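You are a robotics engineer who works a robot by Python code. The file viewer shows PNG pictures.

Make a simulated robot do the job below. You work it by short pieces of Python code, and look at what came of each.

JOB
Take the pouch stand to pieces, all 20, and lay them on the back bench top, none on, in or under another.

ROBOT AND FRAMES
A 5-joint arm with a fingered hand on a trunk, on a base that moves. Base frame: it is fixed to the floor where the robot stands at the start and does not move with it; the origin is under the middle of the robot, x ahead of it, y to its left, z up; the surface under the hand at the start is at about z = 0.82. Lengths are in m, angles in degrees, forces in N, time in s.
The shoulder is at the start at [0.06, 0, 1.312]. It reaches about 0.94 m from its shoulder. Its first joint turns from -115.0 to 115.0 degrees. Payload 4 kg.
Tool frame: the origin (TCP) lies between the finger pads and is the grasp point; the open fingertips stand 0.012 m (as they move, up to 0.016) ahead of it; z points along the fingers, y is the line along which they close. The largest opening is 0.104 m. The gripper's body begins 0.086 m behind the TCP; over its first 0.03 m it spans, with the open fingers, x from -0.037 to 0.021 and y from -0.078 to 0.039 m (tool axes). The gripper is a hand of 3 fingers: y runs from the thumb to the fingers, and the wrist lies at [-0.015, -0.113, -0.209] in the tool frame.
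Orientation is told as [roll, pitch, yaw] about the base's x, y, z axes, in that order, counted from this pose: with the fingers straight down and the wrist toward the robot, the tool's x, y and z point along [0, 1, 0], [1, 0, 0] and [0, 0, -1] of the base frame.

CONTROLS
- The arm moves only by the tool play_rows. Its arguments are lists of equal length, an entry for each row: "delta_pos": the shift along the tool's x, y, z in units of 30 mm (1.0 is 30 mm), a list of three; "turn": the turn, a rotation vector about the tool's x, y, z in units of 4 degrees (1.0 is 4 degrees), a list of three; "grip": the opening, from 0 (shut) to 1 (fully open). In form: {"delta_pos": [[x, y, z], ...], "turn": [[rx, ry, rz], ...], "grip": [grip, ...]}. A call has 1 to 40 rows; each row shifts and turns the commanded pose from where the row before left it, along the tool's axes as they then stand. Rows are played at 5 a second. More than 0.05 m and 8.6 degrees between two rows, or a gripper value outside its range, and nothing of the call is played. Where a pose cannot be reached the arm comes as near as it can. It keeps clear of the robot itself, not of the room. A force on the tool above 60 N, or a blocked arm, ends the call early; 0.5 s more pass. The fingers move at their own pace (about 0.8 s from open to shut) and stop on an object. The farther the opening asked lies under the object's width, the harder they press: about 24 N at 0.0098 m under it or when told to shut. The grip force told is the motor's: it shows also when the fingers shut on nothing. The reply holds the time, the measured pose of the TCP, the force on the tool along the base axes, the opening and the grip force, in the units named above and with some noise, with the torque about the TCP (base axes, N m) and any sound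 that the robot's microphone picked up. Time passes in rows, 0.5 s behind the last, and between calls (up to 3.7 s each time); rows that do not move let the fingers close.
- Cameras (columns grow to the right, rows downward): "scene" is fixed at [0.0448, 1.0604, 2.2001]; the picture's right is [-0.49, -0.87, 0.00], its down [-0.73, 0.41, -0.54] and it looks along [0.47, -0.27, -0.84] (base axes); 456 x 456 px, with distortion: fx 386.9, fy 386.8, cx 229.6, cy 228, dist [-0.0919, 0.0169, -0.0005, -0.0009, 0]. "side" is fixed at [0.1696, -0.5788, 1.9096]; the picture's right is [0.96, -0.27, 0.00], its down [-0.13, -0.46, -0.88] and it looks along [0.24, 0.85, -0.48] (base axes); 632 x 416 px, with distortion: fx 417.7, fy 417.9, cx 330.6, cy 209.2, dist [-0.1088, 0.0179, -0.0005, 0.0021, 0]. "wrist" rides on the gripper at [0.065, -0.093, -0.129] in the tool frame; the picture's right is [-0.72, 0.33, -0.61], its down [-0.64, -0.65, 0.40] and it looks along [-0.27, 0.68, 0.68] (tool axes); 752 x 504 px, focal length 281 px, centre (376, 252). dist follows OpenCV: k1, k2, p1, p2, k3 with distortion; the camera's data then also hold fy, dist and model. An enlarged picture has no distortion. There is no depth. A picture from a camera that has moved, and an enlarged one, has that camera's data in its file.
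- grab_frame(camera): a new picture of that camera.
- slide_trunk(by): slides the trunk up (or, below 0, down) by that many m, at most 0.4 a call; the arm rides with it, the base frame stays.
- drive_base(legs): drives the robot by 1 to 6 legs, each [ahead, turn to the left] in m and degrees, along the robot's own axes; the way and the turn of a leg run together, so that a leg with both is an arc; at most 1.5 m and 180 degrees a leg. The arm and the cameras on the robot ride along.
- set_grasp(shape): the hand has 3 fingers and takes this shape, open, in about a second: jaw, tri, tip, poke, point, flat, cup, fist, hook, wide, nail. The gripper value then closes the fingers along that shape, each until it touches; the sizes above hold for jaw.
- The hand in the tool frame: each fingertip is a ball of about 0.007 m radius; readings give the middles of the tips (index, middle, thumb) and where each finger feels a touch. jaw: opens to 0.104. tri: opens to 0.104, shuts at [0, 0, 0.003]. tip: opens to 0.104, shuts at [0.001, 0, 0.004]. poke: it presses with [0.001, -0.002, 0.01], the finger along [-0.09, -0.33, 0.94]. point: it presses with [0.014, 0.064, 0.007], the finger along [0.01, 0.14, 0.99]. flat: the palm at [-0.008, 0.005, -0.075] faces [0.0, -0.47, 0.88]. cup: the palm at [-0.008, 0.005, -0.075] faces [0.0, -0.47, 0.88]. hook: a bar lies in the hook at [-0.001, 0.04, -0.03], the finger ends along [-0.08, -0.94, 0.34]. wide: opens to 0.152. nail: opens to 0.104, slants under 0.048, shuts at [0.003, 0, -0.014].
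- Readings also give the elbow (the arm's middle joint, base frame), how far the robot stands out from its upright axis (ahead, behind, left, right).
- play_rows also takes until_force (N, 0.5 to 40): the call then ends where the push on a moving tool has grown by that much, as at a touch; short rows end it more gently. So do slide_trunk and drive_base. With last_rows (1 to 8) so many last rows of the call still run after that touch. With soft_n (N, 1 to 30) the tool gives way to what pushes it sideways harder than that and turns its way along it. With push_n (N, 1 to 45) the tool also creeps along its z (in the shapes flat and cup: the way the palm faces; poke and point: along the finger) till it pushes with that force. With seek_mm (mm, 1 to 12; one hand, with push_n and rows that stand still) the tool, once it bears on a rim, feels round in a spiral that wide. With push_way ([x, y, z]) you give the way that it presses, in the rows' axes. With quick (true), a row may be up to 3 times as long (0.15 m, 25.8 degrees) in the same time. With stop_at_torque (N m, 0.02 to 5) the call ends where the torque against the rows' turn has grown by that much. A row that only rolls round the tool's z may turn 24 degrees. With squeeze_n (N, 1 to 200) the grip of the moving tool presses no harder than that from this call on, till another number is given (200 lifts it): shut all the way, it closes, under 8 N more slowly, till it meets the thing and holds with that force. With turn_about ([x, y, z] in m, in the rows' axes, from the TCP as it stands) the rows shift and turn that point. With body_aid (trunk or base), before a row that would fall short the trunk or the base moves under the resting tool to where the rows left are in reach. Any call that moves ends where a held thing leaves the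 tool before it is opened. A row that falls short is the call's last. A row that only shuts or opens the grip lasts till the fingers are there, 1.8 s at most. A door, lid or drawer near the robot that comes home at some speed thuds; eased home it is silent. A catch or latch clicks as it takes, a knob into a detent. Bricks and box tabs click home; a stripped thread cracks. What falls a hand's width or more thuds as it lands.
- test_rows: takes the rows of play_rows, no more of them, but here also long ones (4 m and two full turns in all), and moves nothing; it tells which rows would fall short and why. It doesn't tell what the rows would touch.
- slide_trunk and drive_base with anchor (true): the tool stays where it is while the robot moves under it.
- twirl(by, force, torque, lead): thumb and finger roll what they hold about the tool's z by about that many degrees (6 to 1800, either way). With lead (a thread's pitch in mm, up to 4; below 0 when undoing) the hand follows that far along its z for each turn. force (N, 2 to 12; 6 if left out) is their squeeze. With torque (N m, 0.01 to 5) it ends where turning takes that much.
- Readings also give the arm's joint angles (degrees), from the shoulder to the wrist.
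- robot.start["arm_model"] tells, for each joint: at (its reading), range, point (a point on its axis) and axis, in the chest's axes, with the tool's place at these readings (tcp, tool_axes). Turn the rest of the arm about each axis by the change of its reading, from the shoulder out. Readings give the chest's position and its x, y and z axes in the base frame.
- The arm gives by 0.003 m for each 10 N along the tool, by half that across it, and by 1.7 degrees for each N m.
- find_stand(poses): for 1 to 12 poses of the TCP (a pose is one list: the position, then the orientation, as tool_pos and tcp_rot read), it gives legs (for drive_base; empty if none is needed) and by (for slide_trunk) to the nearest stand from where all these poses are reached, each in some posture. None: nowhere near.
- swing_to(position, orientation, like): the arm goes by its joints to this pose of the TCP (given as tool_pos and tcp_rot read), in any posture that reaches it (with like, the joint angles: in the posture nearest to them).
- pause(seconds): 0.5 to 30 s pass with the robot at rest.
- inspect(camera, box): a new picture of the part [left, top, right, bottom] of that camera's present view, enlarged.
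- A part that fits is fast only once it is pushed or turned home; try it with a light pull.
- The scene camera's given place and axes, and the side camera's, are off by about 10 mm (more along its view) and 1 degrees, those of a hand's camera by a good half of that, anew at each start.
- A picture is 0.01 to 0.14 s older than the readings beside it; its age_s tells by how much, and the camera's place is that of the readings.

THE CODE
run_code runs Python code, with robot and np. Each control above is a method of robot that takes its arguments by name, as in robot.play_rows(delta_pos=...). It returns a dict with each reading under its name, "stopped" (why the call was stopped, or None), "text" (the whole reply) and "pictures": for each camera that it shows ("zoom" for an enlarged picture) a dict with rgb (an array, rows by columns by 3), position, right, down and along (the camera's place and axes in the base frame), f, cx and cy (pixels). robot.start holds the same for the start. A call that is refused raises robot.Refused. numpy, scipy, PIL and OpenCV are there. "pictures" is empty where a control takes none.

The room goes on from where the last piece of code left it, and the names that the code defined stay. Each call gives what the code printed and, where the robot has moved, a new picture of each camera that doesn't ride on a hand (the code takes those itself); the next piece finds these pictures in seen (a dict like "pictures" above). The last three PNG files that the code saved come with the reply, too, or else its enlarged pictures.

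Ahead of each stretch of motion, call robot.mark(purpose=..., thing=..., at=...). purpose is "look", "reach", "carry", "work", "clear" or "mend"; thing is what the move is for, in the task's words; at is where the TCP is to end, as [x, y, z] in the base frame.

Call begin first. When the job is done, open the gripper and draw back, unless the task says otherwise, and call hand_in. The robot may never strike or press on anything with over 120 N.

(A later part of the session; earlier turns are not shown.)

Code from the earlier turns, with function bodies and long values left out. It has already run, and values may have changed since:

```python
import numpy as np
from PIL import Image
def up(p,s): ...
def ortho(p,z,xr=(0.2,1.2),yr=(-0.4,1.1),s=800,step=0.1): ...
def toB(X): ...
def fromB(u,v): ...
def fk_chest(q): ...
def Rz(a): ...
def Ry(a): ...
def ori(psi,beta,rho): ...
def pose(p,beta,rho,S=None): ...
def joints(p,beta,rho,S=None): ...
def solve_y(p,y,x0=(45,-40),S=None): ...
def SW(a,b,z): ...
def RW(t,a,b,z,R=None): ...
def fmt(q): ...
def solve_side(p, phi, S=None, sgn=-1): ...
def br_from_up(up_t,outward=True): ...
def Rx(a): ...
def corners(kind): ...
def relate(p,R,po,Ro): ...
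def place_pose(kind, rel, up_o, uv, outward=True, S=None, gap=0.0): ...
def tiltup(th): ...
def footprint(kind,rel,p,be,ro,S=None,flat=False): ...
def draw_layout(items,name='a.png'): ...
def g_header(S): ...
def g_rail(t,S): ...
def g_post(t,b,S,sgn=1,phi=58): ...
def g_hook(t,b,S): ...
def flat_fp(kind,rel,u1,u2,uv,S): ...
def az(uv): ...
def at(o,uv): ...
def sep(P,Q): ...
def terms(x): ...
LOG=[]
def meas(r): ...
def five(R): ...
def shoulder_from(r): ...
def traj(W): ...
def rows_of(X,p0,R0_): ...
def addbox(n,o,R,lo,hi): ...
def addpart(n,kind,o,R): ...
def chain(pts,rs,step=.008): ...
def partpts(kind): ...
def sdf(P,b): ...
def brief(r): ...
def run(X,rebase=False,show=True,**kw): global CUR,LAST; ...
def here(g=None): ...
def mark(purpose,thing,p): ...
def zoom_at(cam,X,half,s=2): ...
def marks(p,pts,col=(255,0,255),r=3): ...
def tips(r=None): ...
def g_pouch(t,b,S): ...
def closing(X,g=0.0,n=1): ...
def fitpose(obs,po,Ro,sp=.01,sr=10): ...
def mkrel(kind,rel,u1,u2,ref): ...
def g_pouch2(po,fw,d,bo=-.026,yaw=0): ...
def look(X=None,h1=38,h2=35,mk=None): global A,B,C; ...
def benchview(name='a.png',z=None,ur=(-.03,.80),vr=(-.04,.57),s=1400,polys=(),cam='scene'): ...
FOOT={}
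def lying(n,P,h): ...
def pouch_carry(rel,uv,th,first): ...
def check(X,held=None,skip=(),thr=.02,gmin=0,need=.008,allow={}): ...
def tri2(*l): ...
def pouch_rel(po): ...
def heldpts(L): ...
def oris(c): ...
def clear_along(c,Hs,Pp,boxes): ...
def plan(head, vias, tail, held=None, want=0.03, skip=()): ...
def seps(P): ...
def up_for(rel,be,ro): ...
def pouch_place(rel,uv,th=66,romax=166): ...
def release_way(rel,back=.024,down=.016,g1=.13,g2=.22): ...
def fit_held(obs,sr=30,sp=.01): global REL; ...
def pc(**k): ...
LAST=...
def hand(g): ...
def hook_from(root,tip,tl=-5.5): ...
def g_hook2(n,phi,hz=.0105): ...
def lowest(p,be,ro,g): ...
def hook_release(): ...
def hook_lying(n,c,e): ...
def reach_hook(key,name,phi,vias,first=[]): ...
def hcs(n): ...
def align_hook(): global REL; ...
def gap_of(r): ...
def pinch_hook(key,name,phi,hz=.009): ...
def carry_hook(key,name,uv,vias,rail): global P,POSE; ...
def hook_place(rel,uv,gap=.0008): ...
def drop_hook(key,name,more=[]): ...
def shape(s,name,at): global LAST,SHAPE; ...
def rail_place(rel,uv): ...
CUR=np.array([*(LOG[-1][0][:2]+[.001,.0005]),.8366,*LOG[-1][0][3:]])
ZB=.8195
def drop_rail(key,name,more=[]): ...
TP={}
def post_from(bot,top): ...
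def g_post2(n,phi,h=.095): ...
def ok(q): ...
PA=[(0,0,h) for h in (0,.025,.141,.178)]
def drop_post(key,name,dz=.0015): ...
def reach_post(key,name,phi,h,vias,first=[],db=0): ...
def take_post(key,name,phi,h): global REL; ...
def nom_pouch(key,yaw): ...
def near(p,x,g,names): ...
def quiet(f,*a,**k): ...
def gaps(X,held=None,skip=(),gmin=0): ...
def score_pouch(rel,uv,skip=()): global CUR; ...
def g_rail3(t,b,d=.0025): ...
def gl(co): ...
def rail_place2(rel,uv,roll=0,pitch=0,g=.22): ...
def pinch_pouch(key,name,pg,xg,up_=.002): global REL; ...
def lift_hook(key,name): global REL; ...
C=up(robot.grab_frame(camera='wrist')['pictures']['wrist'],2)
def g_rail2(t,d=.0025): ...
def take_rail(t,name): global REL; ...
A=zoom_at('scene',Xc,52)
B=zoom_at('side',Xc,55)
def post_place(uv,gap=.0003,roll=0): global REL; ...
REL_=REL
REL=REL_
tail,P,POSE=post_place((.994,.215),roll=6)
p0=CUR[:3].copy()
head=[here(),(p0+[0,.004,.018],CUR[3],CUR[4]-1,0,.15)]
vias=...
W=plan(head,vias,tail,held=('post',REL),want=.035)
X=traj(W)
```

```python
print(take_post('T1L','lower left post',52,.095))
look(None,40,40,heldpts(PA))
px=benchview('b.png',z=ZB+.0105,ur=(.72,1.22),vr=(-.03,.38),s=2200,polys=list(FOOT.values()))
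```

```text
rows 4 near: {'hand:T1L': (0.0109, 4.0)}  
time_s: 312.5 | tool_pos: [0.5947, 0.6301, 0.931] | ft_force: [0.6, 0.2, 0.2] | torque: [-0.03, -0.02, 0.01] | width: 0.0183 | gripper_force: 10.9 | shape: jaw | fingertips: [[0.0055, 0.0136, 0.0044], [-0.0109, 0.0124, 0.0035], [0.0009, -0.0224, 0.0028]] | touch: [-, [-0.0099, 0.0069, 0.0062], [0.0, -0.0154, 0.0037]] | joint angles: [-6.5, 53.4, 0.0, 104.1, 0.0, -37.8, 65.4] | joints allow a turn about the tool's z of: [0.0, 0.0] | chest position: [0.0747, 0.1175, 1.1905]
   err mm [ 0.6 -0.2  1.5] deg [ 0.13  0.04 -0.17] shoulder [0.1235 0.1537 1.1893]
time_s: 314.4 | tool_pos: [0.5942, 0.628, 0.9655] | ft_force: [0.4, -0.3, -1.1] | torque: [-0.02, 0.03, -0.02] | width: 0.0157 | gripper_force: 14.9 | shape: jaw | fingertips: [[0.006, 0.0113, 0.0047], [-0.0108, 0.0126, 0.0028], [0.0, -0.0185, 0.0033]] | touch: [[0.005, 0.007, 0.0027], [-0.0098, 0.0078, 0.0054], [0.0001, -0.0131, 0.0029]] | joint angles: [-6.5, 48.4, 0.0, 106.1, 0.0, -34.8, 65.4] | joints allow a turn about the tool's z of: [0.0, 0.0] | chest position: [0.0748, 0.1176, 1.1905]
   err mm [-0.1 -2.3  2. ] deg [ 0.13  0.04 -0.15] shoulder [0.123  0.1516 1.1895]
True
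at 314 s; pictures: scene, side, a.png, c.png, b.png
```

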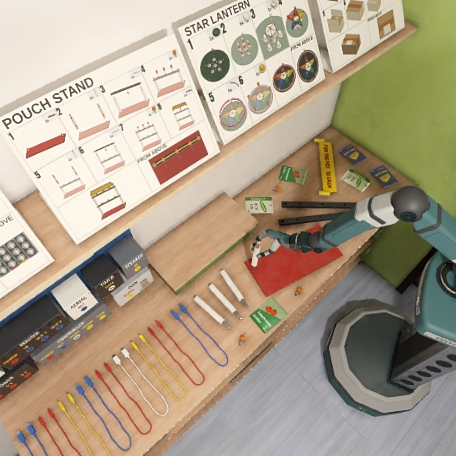

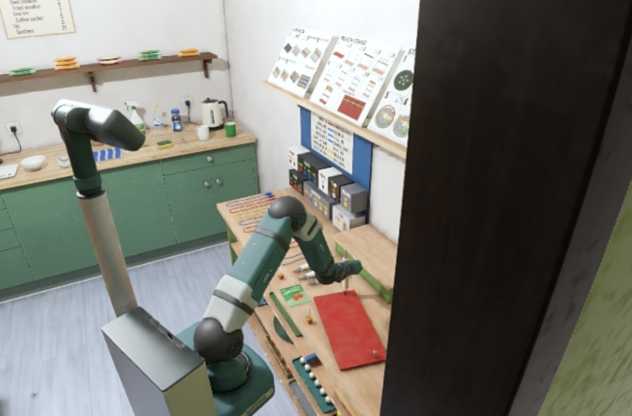

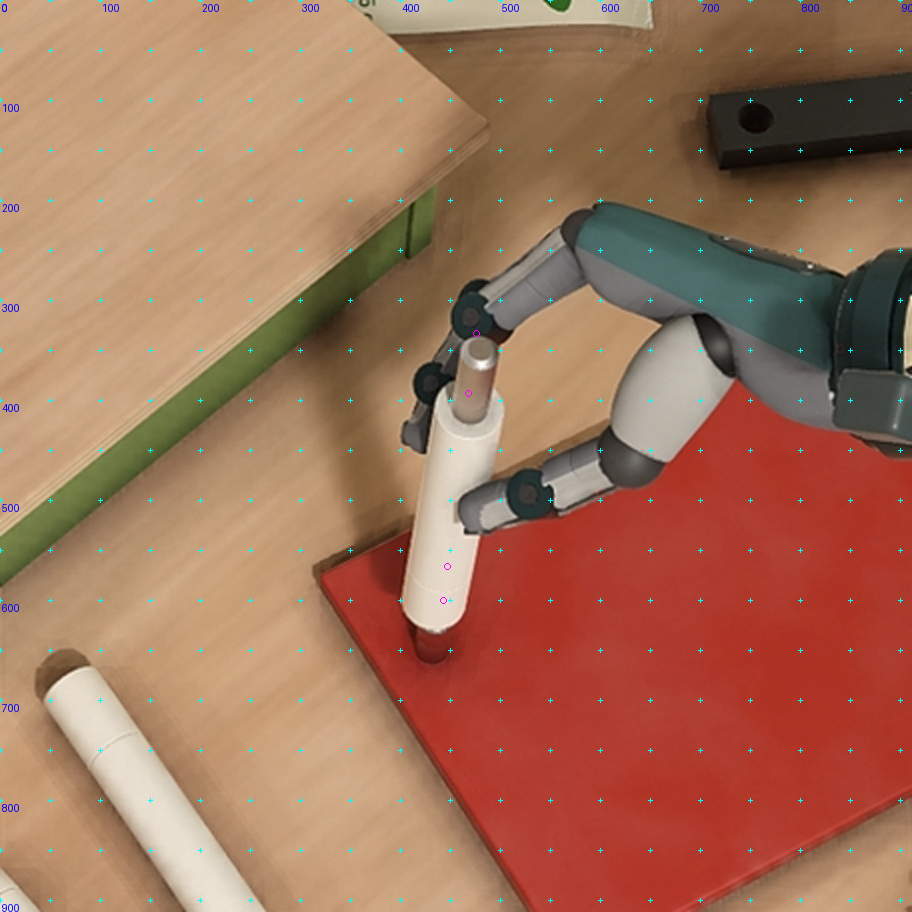

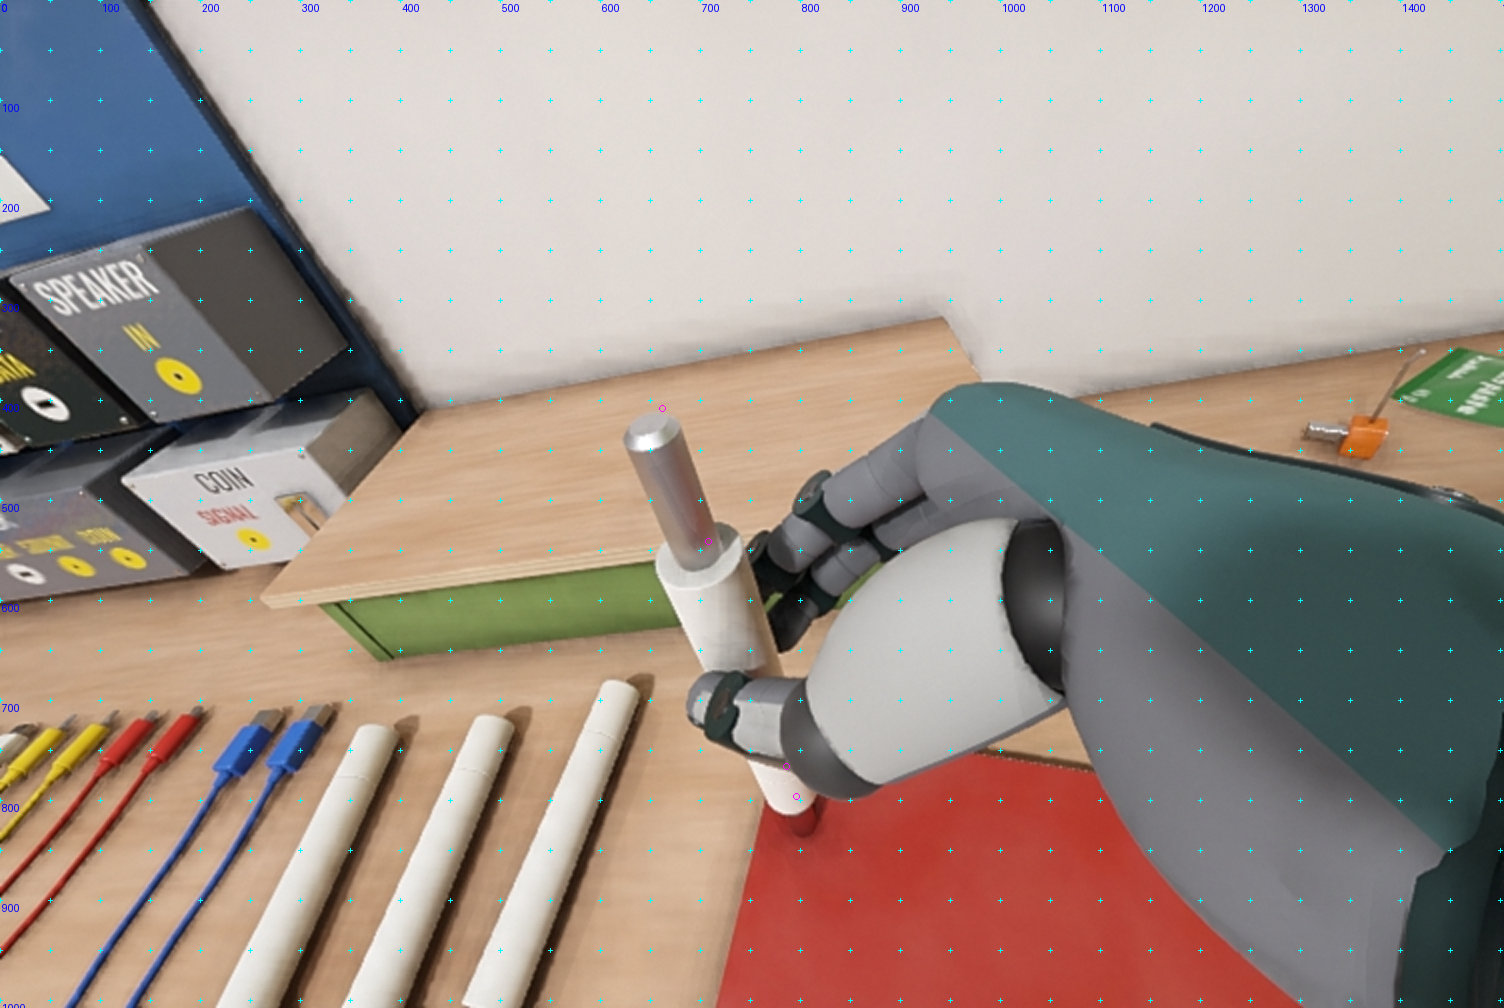

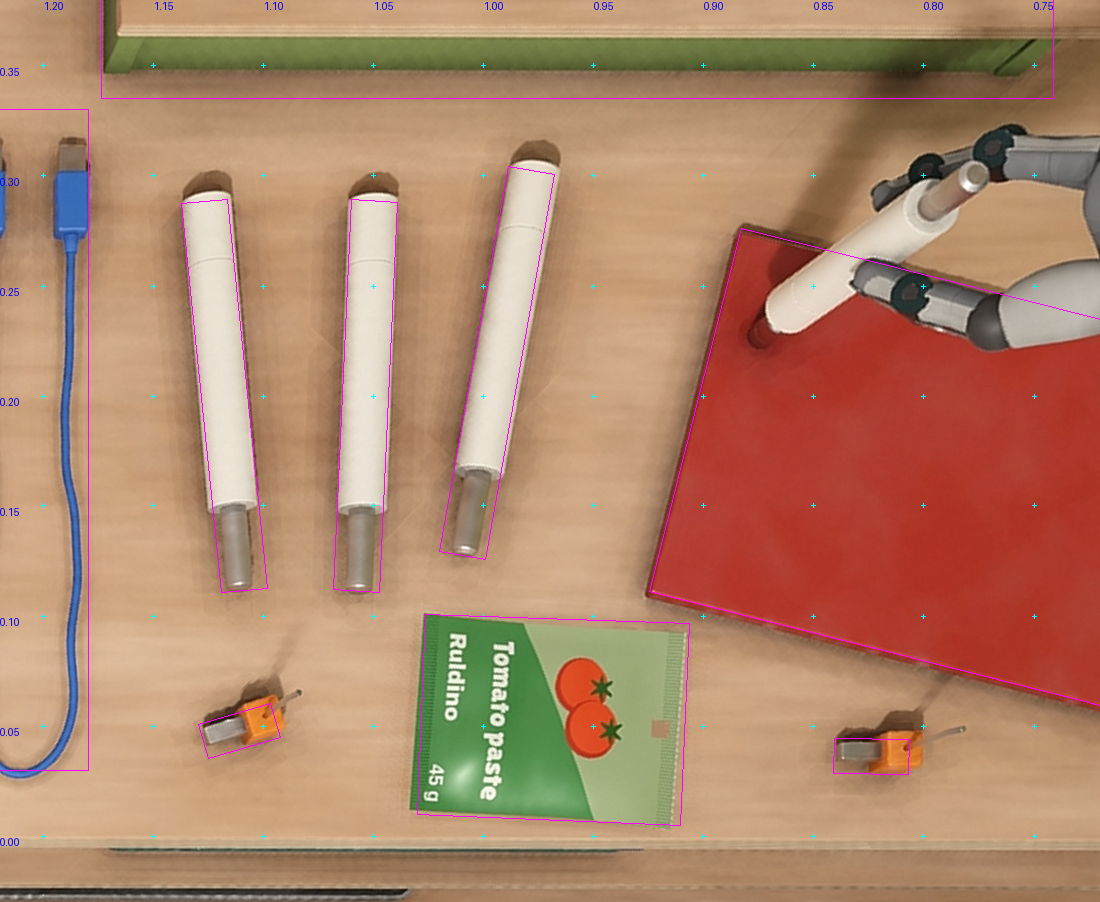

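```python
fit_held([(PA[3],A,(480,348)),(PA[3],C,(652,426)),(PA[2],A,(470,410)),(PA[2],C,(699,556)),(PA[0],A,(434,603)),(PA[0],C,(793,793))])
addbox('pegL',TP['T1L'][0],np.eye(3),(-.006,-.006,0),(.006,.006,.025))
REL_=REL;print(heldpts([PA[0]]),LAST['touch'])
for roll in(0,4,8,12):
    for uv in((.935,.215),(.94,.215),(.932,.225),(.94,.2)):
        REL=REL_;tl,Pq,po_=quiet(post_place,uv,roll=roll);print(roll,uv,round(tl[1][0][2],4),{k:v for k,v in gaps(traj(tl),('post',REL),gmin=.28,skip=('bench',)).items() if v<.03})
REL=REL_
```

```text
shift mm [ 1.5  2.4 -1.7] turn [ 0.3 -1.9 -0. ] res mm [-0.   0.3 -0.3  0.5 -0.1 -1.2  0.3 -0.   0.3 -0.1 -0.4  0. ]
[-0.0762  0.0013  0.0645] [[0.07, 0.62, 0.78], [1.0, -0.08, -0.03], [0.04, 0.78, -0.62]]
[[0.595  0.6322 0.8658]] [[0.005, 0.007, 0.0027], [-0.0098, 0.0078, 0.0054], [0.0001, -0.0131, 0.0029]]
0 (0.935, 0.215) 0.8342 {'hand:base': 0.007, 'part:base': 0.023, 'part:p1L': 0.028, 'hand:T1R': 0.004}
0 (0.94, 0.215) 0.8342 {'hand:base': 0.012, 'part:base': 0.027, 'part:p1L': 0.028, 'hand:T1R': 0.0}
0 (0.932, 0.225) 0.8342 {'part:riser': 0.02, 'hand:base': 0.007, 'part:base': 0.023, 'hand:T1R': 0.004, 'hand:pegL': 0.025}
0 (0.94, 0.2) 0.8342 {'hand:base': 0.008, 'part:base': 0.023, 'part:p1L': 0.013, 'hand:T1R': 0.002}
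4 (0.935, 0.215) 0.8335 {'hand:base': 0.006, 'part:base': 0.024, 'part:p1L': 0.029, 'hand:T1R': 0.006}
4 (0.94, 0.215) 0.8335 {'hand:base': 0.01, 'part:base': 0.029, 'part:p1L': 0.028, 'hand:T1R': 0.002}
4 (0.932, 0.225) 0.8335 {'part:riser': 0.021, 'hand:base': 0.006, 'part:base': 0.024, 'hand:T1R': 0.007, 'hand:pegL': 0.026}
4 (0.94, 0.2) 0.8335 {'hand:base': 0.007, 'part:base': 0.024, 'part:p1L': 0.013, 'hand:T1R': 0.004}
8 (0.935, 0.215) 0.8336 {'hand:base': 0.006, 'part:base': 0.026, 'part:p1L': 0.029, 'hand:T1R': 0.008}
8 (0.94, 0.215) 0.8336 {'hand:base': 0.01, 'part:p1L': 0.029, 'hand:T1R': 0.004, 'part:T1R': 0.029}
8 (0.932, 0.225) 0.8336 {'part:riser': 0.021, 'hand:base': 0.005, 'part:base': 0.026, 'hand:T1R': 0.009, 'hand:pegL': 0.026}
8 (0.94, 0.2) 0.8336 {'hand:base': 0.006, 'part:base': 0.026, 'part:p1L': 0.013, 'hand:T1R': 0.007}
12 (0.935, 0.215) 0.8337 {'hand:base': 0.005, 'part:base': 0.026, 'hand:p1L': 0.028, 'part:p1L': 0.029, 'hand:h1M': 0.027, 'hand:T1R': 0.009}
12 (0.94, 0.215) 0.8337 {'hand:base': 0.009, 'hand:p1L': 0.026, 'part:p1L': 0.029, 'hand:T1R': 0.005, 'part:T1R': 0.028}
12 (0.932, 0.225) 0.8337 {'part:riser': 0.021, 'hand:base': 0.005, 'part:base': 0.025, 'hand:p1L': 0.029, 'hand:h1M': 0.028, 'hand:T1R': 0.01, 'hand:pegL': 0.027}
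12 (0.94, 0.2) 0.8337 {'hand:base': 0.005, 'part:base': 0.027, 'hand:p1L': 0.028, 'part:p1L': 0.014, 'hand:h1M': 0.028, 'hand:T1R': 0.008}
at 314 s; pictures: none, as the robot has not moved
```

```python
REL=REL_;tail,P,POSE=post_place((.9365,.215),roll=7)
p0=CUR[:3].copy()
head=[here(),(p0+[-.001,.002,.014],CUR[3],CUR[4]-2,0,.15)]
vias=[(np.array([.565,.65,.985]),59,25,0,.25),(np.array([.545,.675,.955]),58,-18,0,.25)]
W=plan(head,vias,tail,held=('post',REL),want=.035);X=traj(W);print(X.round(3))
if check(X,held=('post',REL),thr=.04,gmin=.18,allow={'part:bench':0,'hand:bench':0,'part:pegL':.001}):
    mark('carry','lower left post',X[-1,:3]);r=run(X)
    look(None,45,45,heldpts(PA))
```

```text
place [0.5577 0.6901 0.8336] 57 -47 tilt 0.0 y up 0.12 [-17  66  88 -31 -47] finger gap 0.0023 [[0.906, 0.299], [0.927, 0.304], [0.967, 0.131], [0.946, 0.126]] {'base': 0.024, 'riser': 0.031, 'p1L': 0.028, 'T1R': 0.031}
vias [([0.585, 0.645, 0.982], 60, 38), ([0.553, 0.682, 0.913], 58, -26)]
[[  0.594   0.63    0.964  60.296  65.262   0.   ]
 [  0.594   0.631   0.971  60.296  64.624   0.   ]
 [  0.593   0.633   0.978  60.295  62.241   0.   ]
 [  0.591   0.636   0.98   60.273  56.639   0.   ]
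 [  0.588   0.64    0.981  60.23   49.054   0.   ]
 [  0.586   0.643   0.982  60.177  41.295   0.   ]
 [  0.583   0.647   0.981  60.112  34.42    0.   ]
 [  0.579   0.651   0.979  60.017  27.783   0.   ]
 [  0.575   0.655   0.974  59.889  21.185   0.   ]
 [  0.571   0.659   0.968  59.731  14.615   0.   ]
 [  0.567   0.663   0.96   59.544   8.061   0.   ]
 [  0.563   0.667   0.951  59.33    1.509   0.   ]
 [  0.559   0.671   0.942  59.091  -5.051   0.   ]
 [  0.556   0.675   0.932  58.828 -11.632   0.   ]
 [  0.554   0.679   0.923  58.544 -18.246   0.   ]
 [  0.553   0.682   0.914  58.24  -24.905   0.   ]
 [  0.554   0.685   0.905  57.75  -32.409   0.   ]
 [  0.556   0.688   0.896  57.096 -40.159   0.   ]
 [  0.558   0.69    0.885  56.688 -45.141   0.   ]
 [  0.558   0.69    0.872  56.683 -46.234   0.   ]
 [  0.558   0.69    0.857  56.683 -46.956   0.   ]
 [  0.558   0.69    0.842  56.683 -47.285   0.   ]
 [  0.558   0.69    0.834  56.683 -47.329   0.   ]]
rows 22 near: {'part:base': (0.0269, 22.0), 'part:pegL': (0.0073, 0.0), 'part:riser': (0.0309, 22.0), 'hand:T1R': (0.0091, 22.0), 'hand:base': (0.0107, 22.0), 'part:T1R': (0.033, 20.0), 'part:bench': (0.0003, 22.0), 'hand:pegL': (0.0381, 21.7), 'hand:bench': (0.0023, 22.0), 'part:p1L': (0.0287, 21.0), 'hand:h1M': (0.0324, 22.0), 'hand:p1L': (0.0358, 22.0)}  
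time_s: 319.3 | tool_pos: [0.5586, 0.6882, 0.8361] | ft_force: [-0.1, -0.3, -0.8] | torque: [0.0, -0.05, -0.04] | width: 0.0157 | gripper_force: 15.0 | shape: jaw | fingertips: [[0.006, 0.0113, 0.0047], [-0.0108, 0.0119, 0.0029], [0.0011, -0.018, 0.0022]] | touch: [[0.0053, 0.0079, 0.003], [-0.0101, 0.0067, 0.0053], [0.0003, -0.0132, 0.0024]] | joint angles: [-16.7, 65.4, 0.0, 88.7, 0.0, -31.0, -47.8] | joints allow a turn about the tool's z of: [0.0, 0.0] | chest position: [0.0747, 0.1176, 1.1905]
   err mm [ 0.9 -1.9  2.5] deg [-0.1  -0.34  0.1 ] shoulder [0.1229 0.152  1.1893]
at 319 s; pictures: scene, side, a.png, b.png, c.png
```

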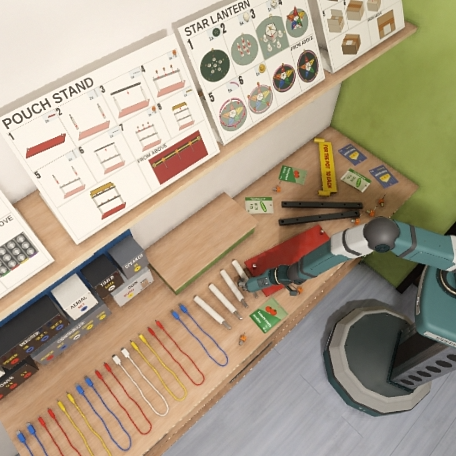

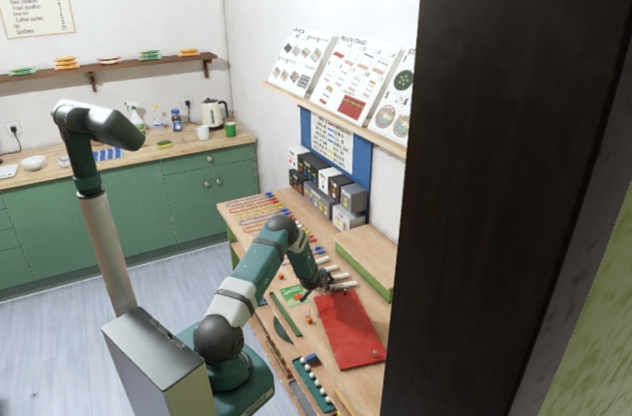

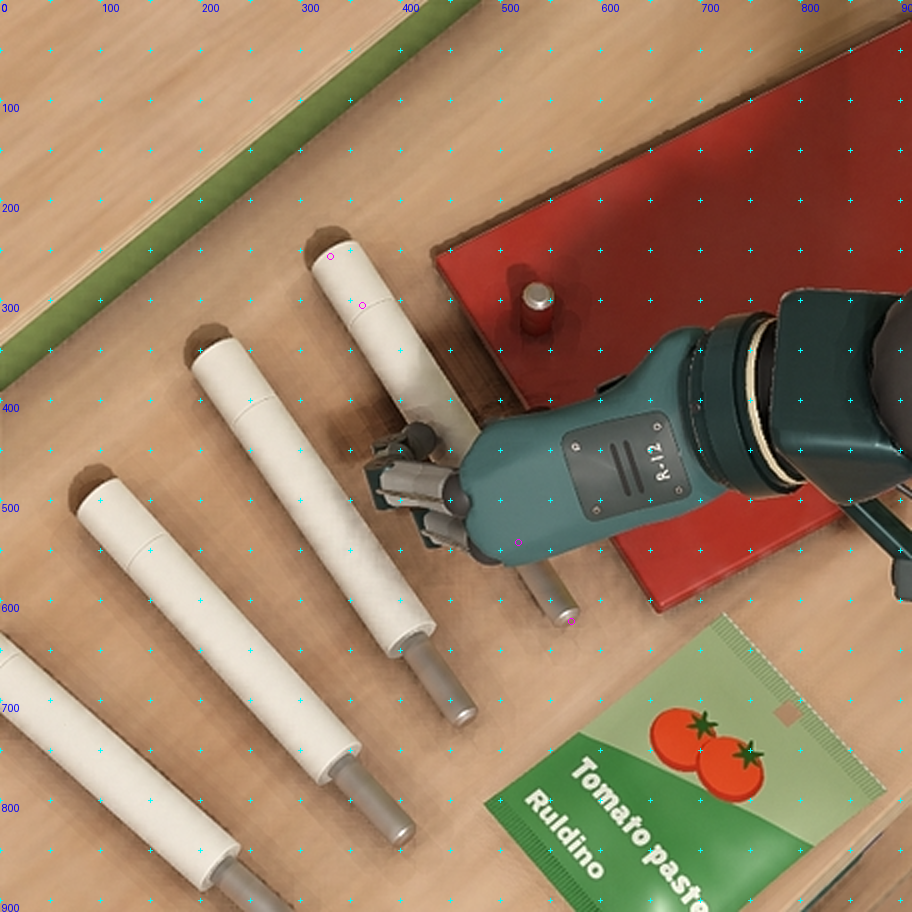

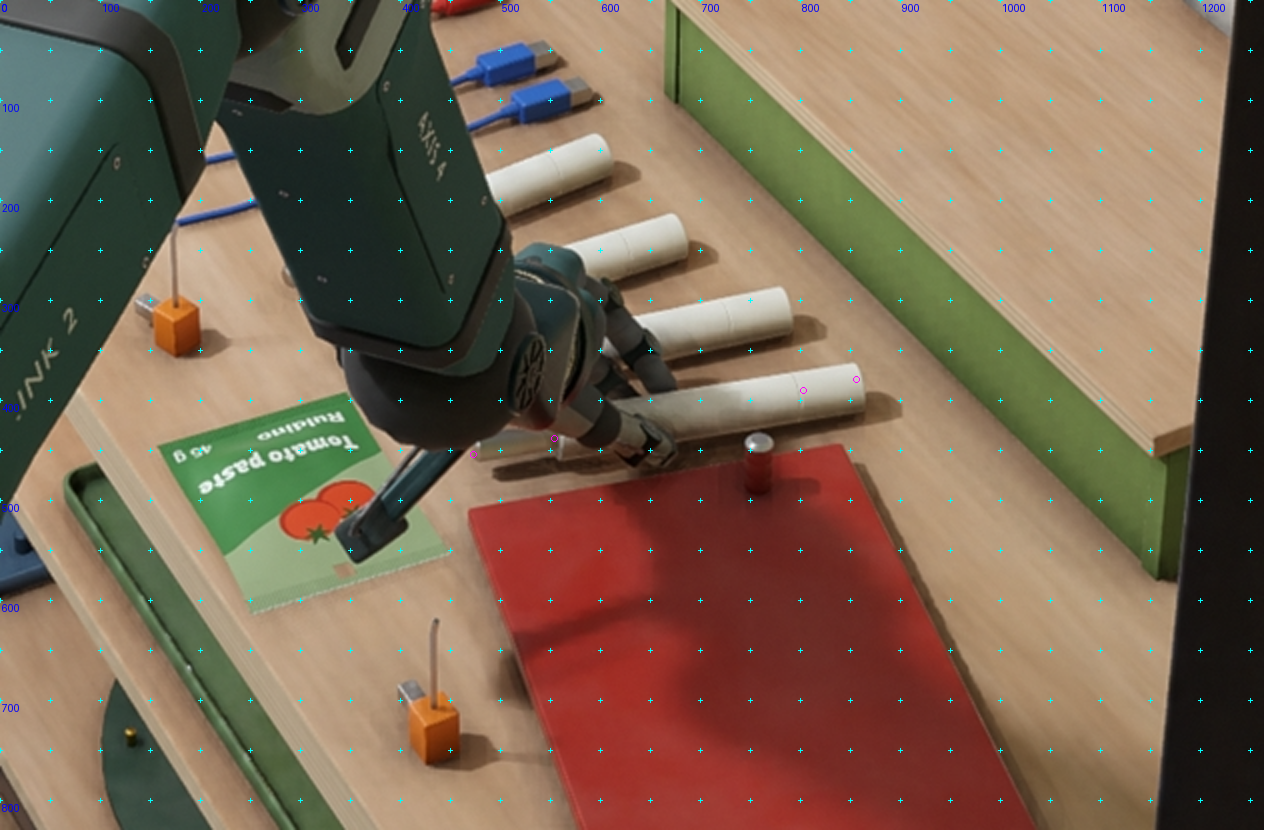

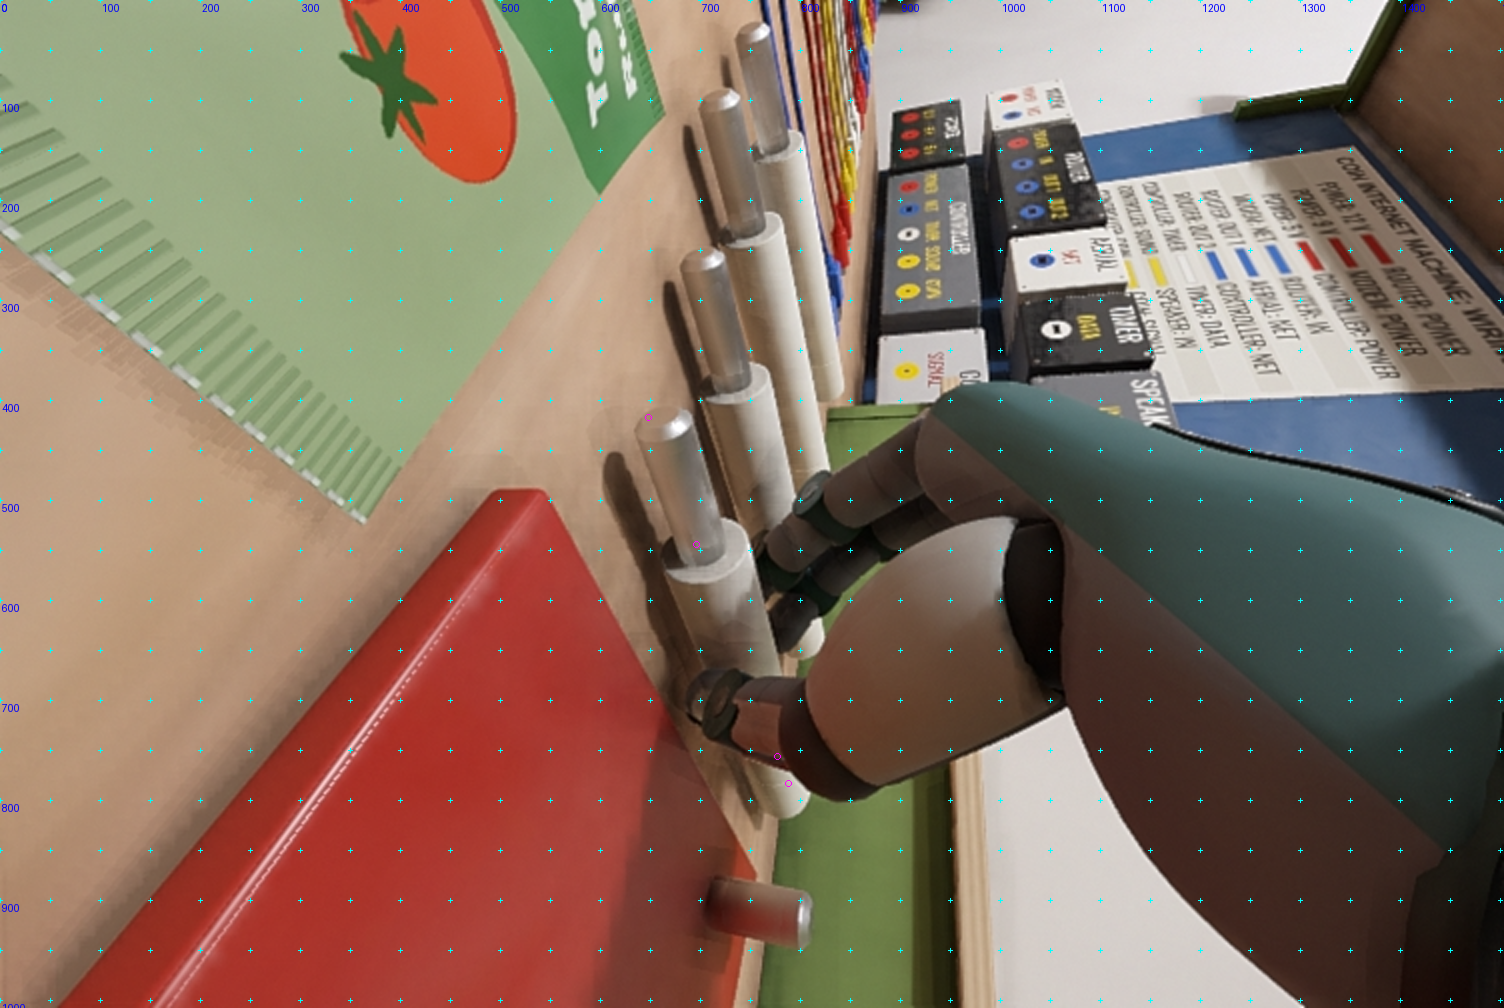

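```python
addpart('T1L','post',*POSE);FOOT['T1L']=P;p=CUR[:3].copy();be,ro=CUR[3:5]
q=p-[0,0,.002];X0=np.array([CUR,[*q,be,ro,.17],[*q,be,ro,.22],[*q,be,ro,.26],[*q,be,ro,.28]])
X=np.vstack([X0,traj([(q,be,ro,.28,1),(q+[0,0,.025],be,ro,.31,.07),(q+[-.004,-.003,.075],be,ro+4,.42,.2),(np.array([.47,.685,1.02]),51,-30,.8,.28),(np.array([.33,.68,1.08]),45,-15,1,.25)])])
if check(X[1:],thr=.03,allow={'hand:bench':-.002,'hand:T1L':-.008},need=.003):
    mark('clear','lower left post',X[-1,:3]);r=run(X)
px=benchview('a.png',ur=(-.03,.68),s=1700)
px2=benchview('b.png',ur=(.55,1.28),s=1700)
px3=benchview('c.png',ur=(-.03,1.28),s=1100,polys=list(FOOT.values()))
```

```text
rows 15 near: {'hand:base': (0.0061, 3.0), 'hand:bench': (0.0, 2.7), 'hand:T1R': (0.0055, 4.0), 'hand:T1L': (-0.0026, 0.0)}  
time_s: 323.5 | tool_pos: [0.33, 0.6775, 1.083] | ft_force: [0.8, 0.7, 0.8] | torque: [0.01, 0.02, 0.03] | width: 0.104 | gripper_force: 0.1 | shape: jaw | fingertips: [[0.0059, 0.0584, 0.0023], [-0.011, 0.0592, 0.0041], [-0.0003, -0.0593, 0.0022]] | joint angles: [-32.5, 19.0, 0.0, 115.7, 0.0, 0.2, -15.1] | joints allow a turn about the tool's z of: [0.0, 0.0] | chest position: [0.0746, 0.1176, 1.1905]
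   err mm [-0.  -2.5  3. ] deg [ 0.1  -0.09  0.  ] shoulder [0.1241 0.1524 1.1901]
at 324 s; pictures: scene, side, a.png, b.png, c.png
```

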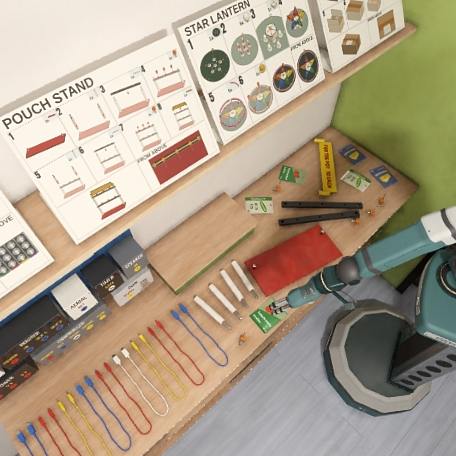

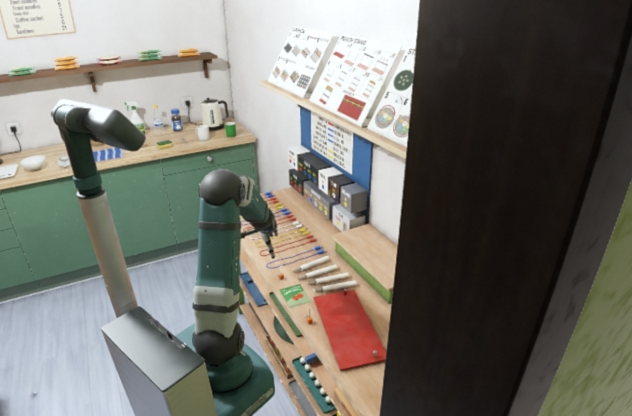

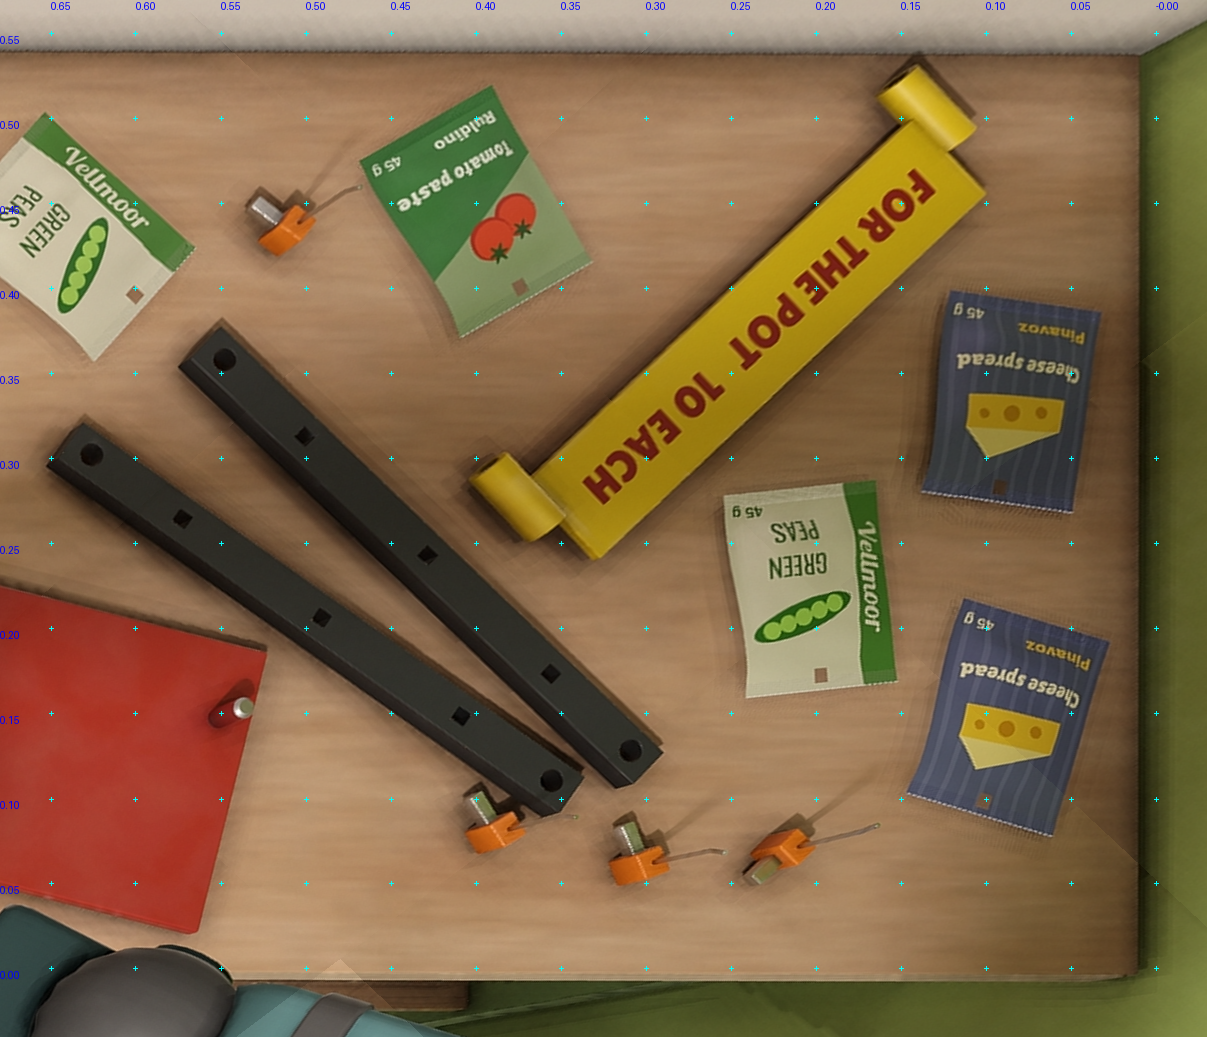

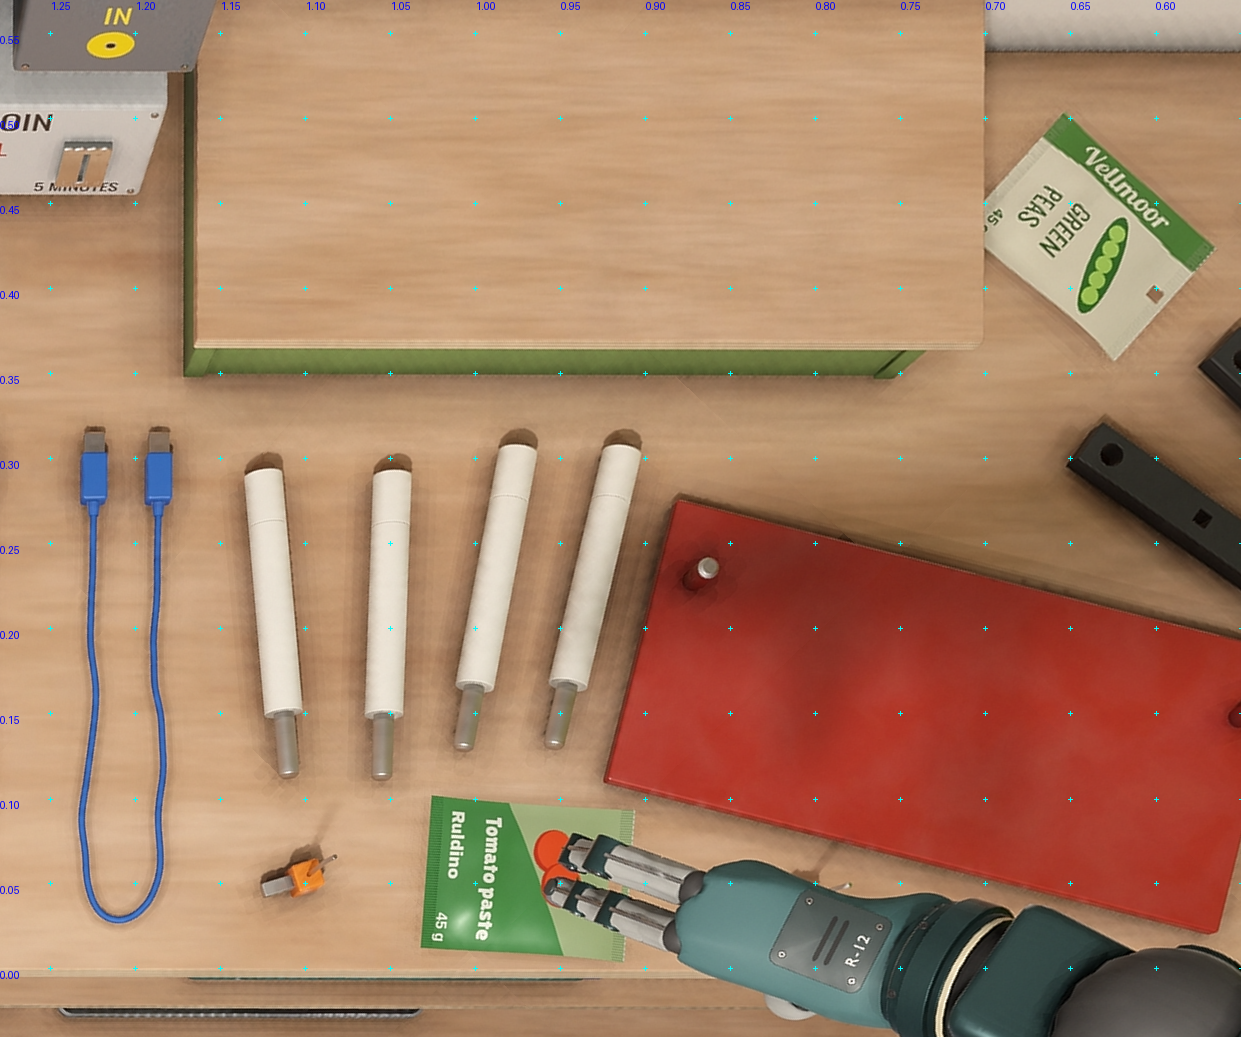

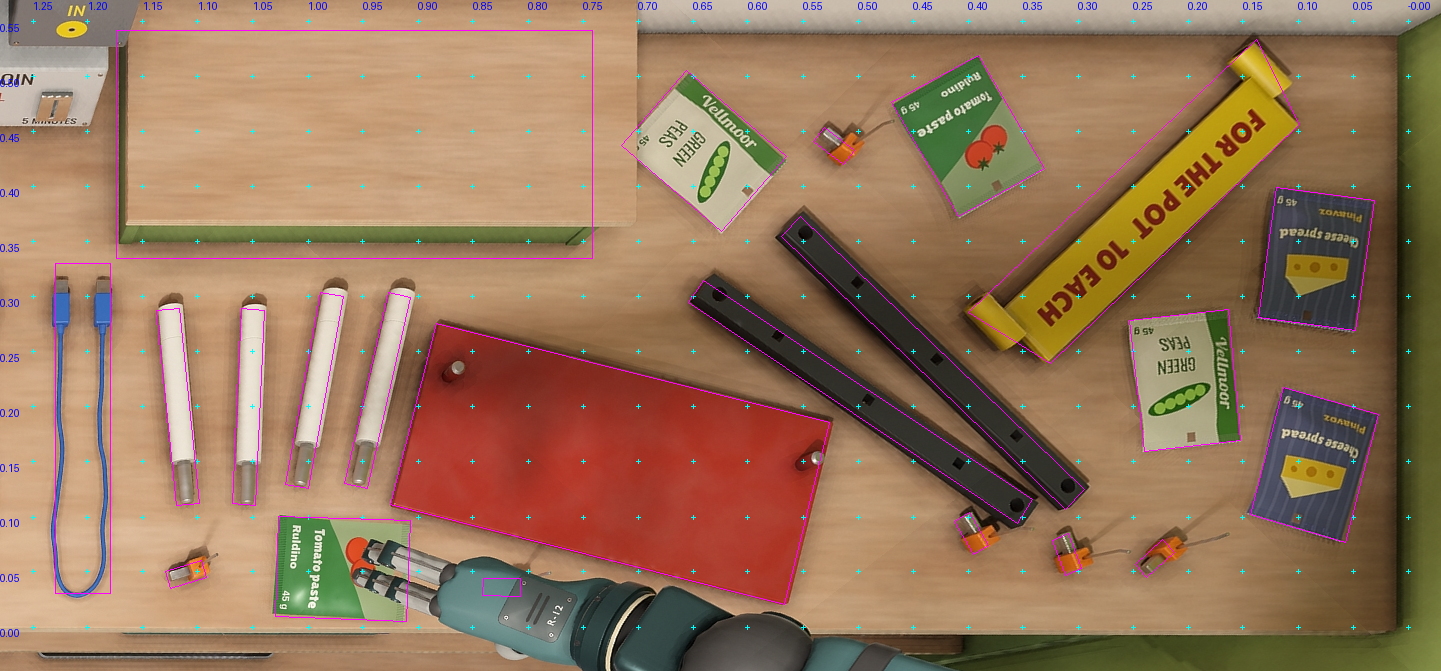

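```python
B=zoom_at('side',np.array([.52,.6,.83]),70);Image.fromarray(B['rgb']).save('a.png')
A=zoom_at('scene',np.array([*fromB(.36,.11),.83]),22);Image.fromarray(A['rgb']).save('b.png')
C=up(robot.grab_frame(camera='wrist')['pictures']['wrist'],2);Image.fromarray(C['rgb']).save('c.png')
names=[k for k in FOOT if k not in('riser','cable')];print(len(names),names)
for k in names:
    s={n:v for n,v in seps(FOOT[k]).items() if n!=k};n=min(s,key=s.get);print(k,n,s[n],end=' | ')
print([ (l[1]['time_s'],l[1].get('sound') or l[1].get('sounds')) for l in LOG if l[1].get('sound') or l[1].get('sounds')],[(l[1]['time_s'],l[1]['stopped']) for l in LOG if l[1]['stopped']])
print(max(np.linalg.norm(l[1]['ft_force']) for l in LOG))
```

```text
20 ['H', 'p2R', 'p2M', 'p2L', 'h2R', 'h2M', 'h2L', 'base', 'R2', 'T2R', 'T2L', 'p1R', 'p1M', 'p1L', 'h1L', 'h1M', 'h1R', 'R1', 'T1R', 'T1L']
H p2R -0.013 | p2R H 0.025 | p2M H 0.022 | p2L H 0.047 | h2R h2M 0.047 | h2M R2 0.022 | h2L R1 0.016 | base p1L 0.01 | R2 R1 0.014 | T2R T2L 0.03 | T2L p1L 0.022 | p1R p2M 0.023 | p1M riser 0.026 | p1L base 0.01 | h1L cable 0.05 | h1M base 0.036 | h1R p1M 0.026 | R1 R2 0.014 | T1R p1L 0.025 | T1L base 0.024 | [] [(146.1, "stopped in row 3: the force on the tool changed by as much as was asked; the commanded pose now lies on the row's line, as far along as the tool got")]
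2.130727575266252
at 324 s; pictures: a.png, b.png, c.png
```

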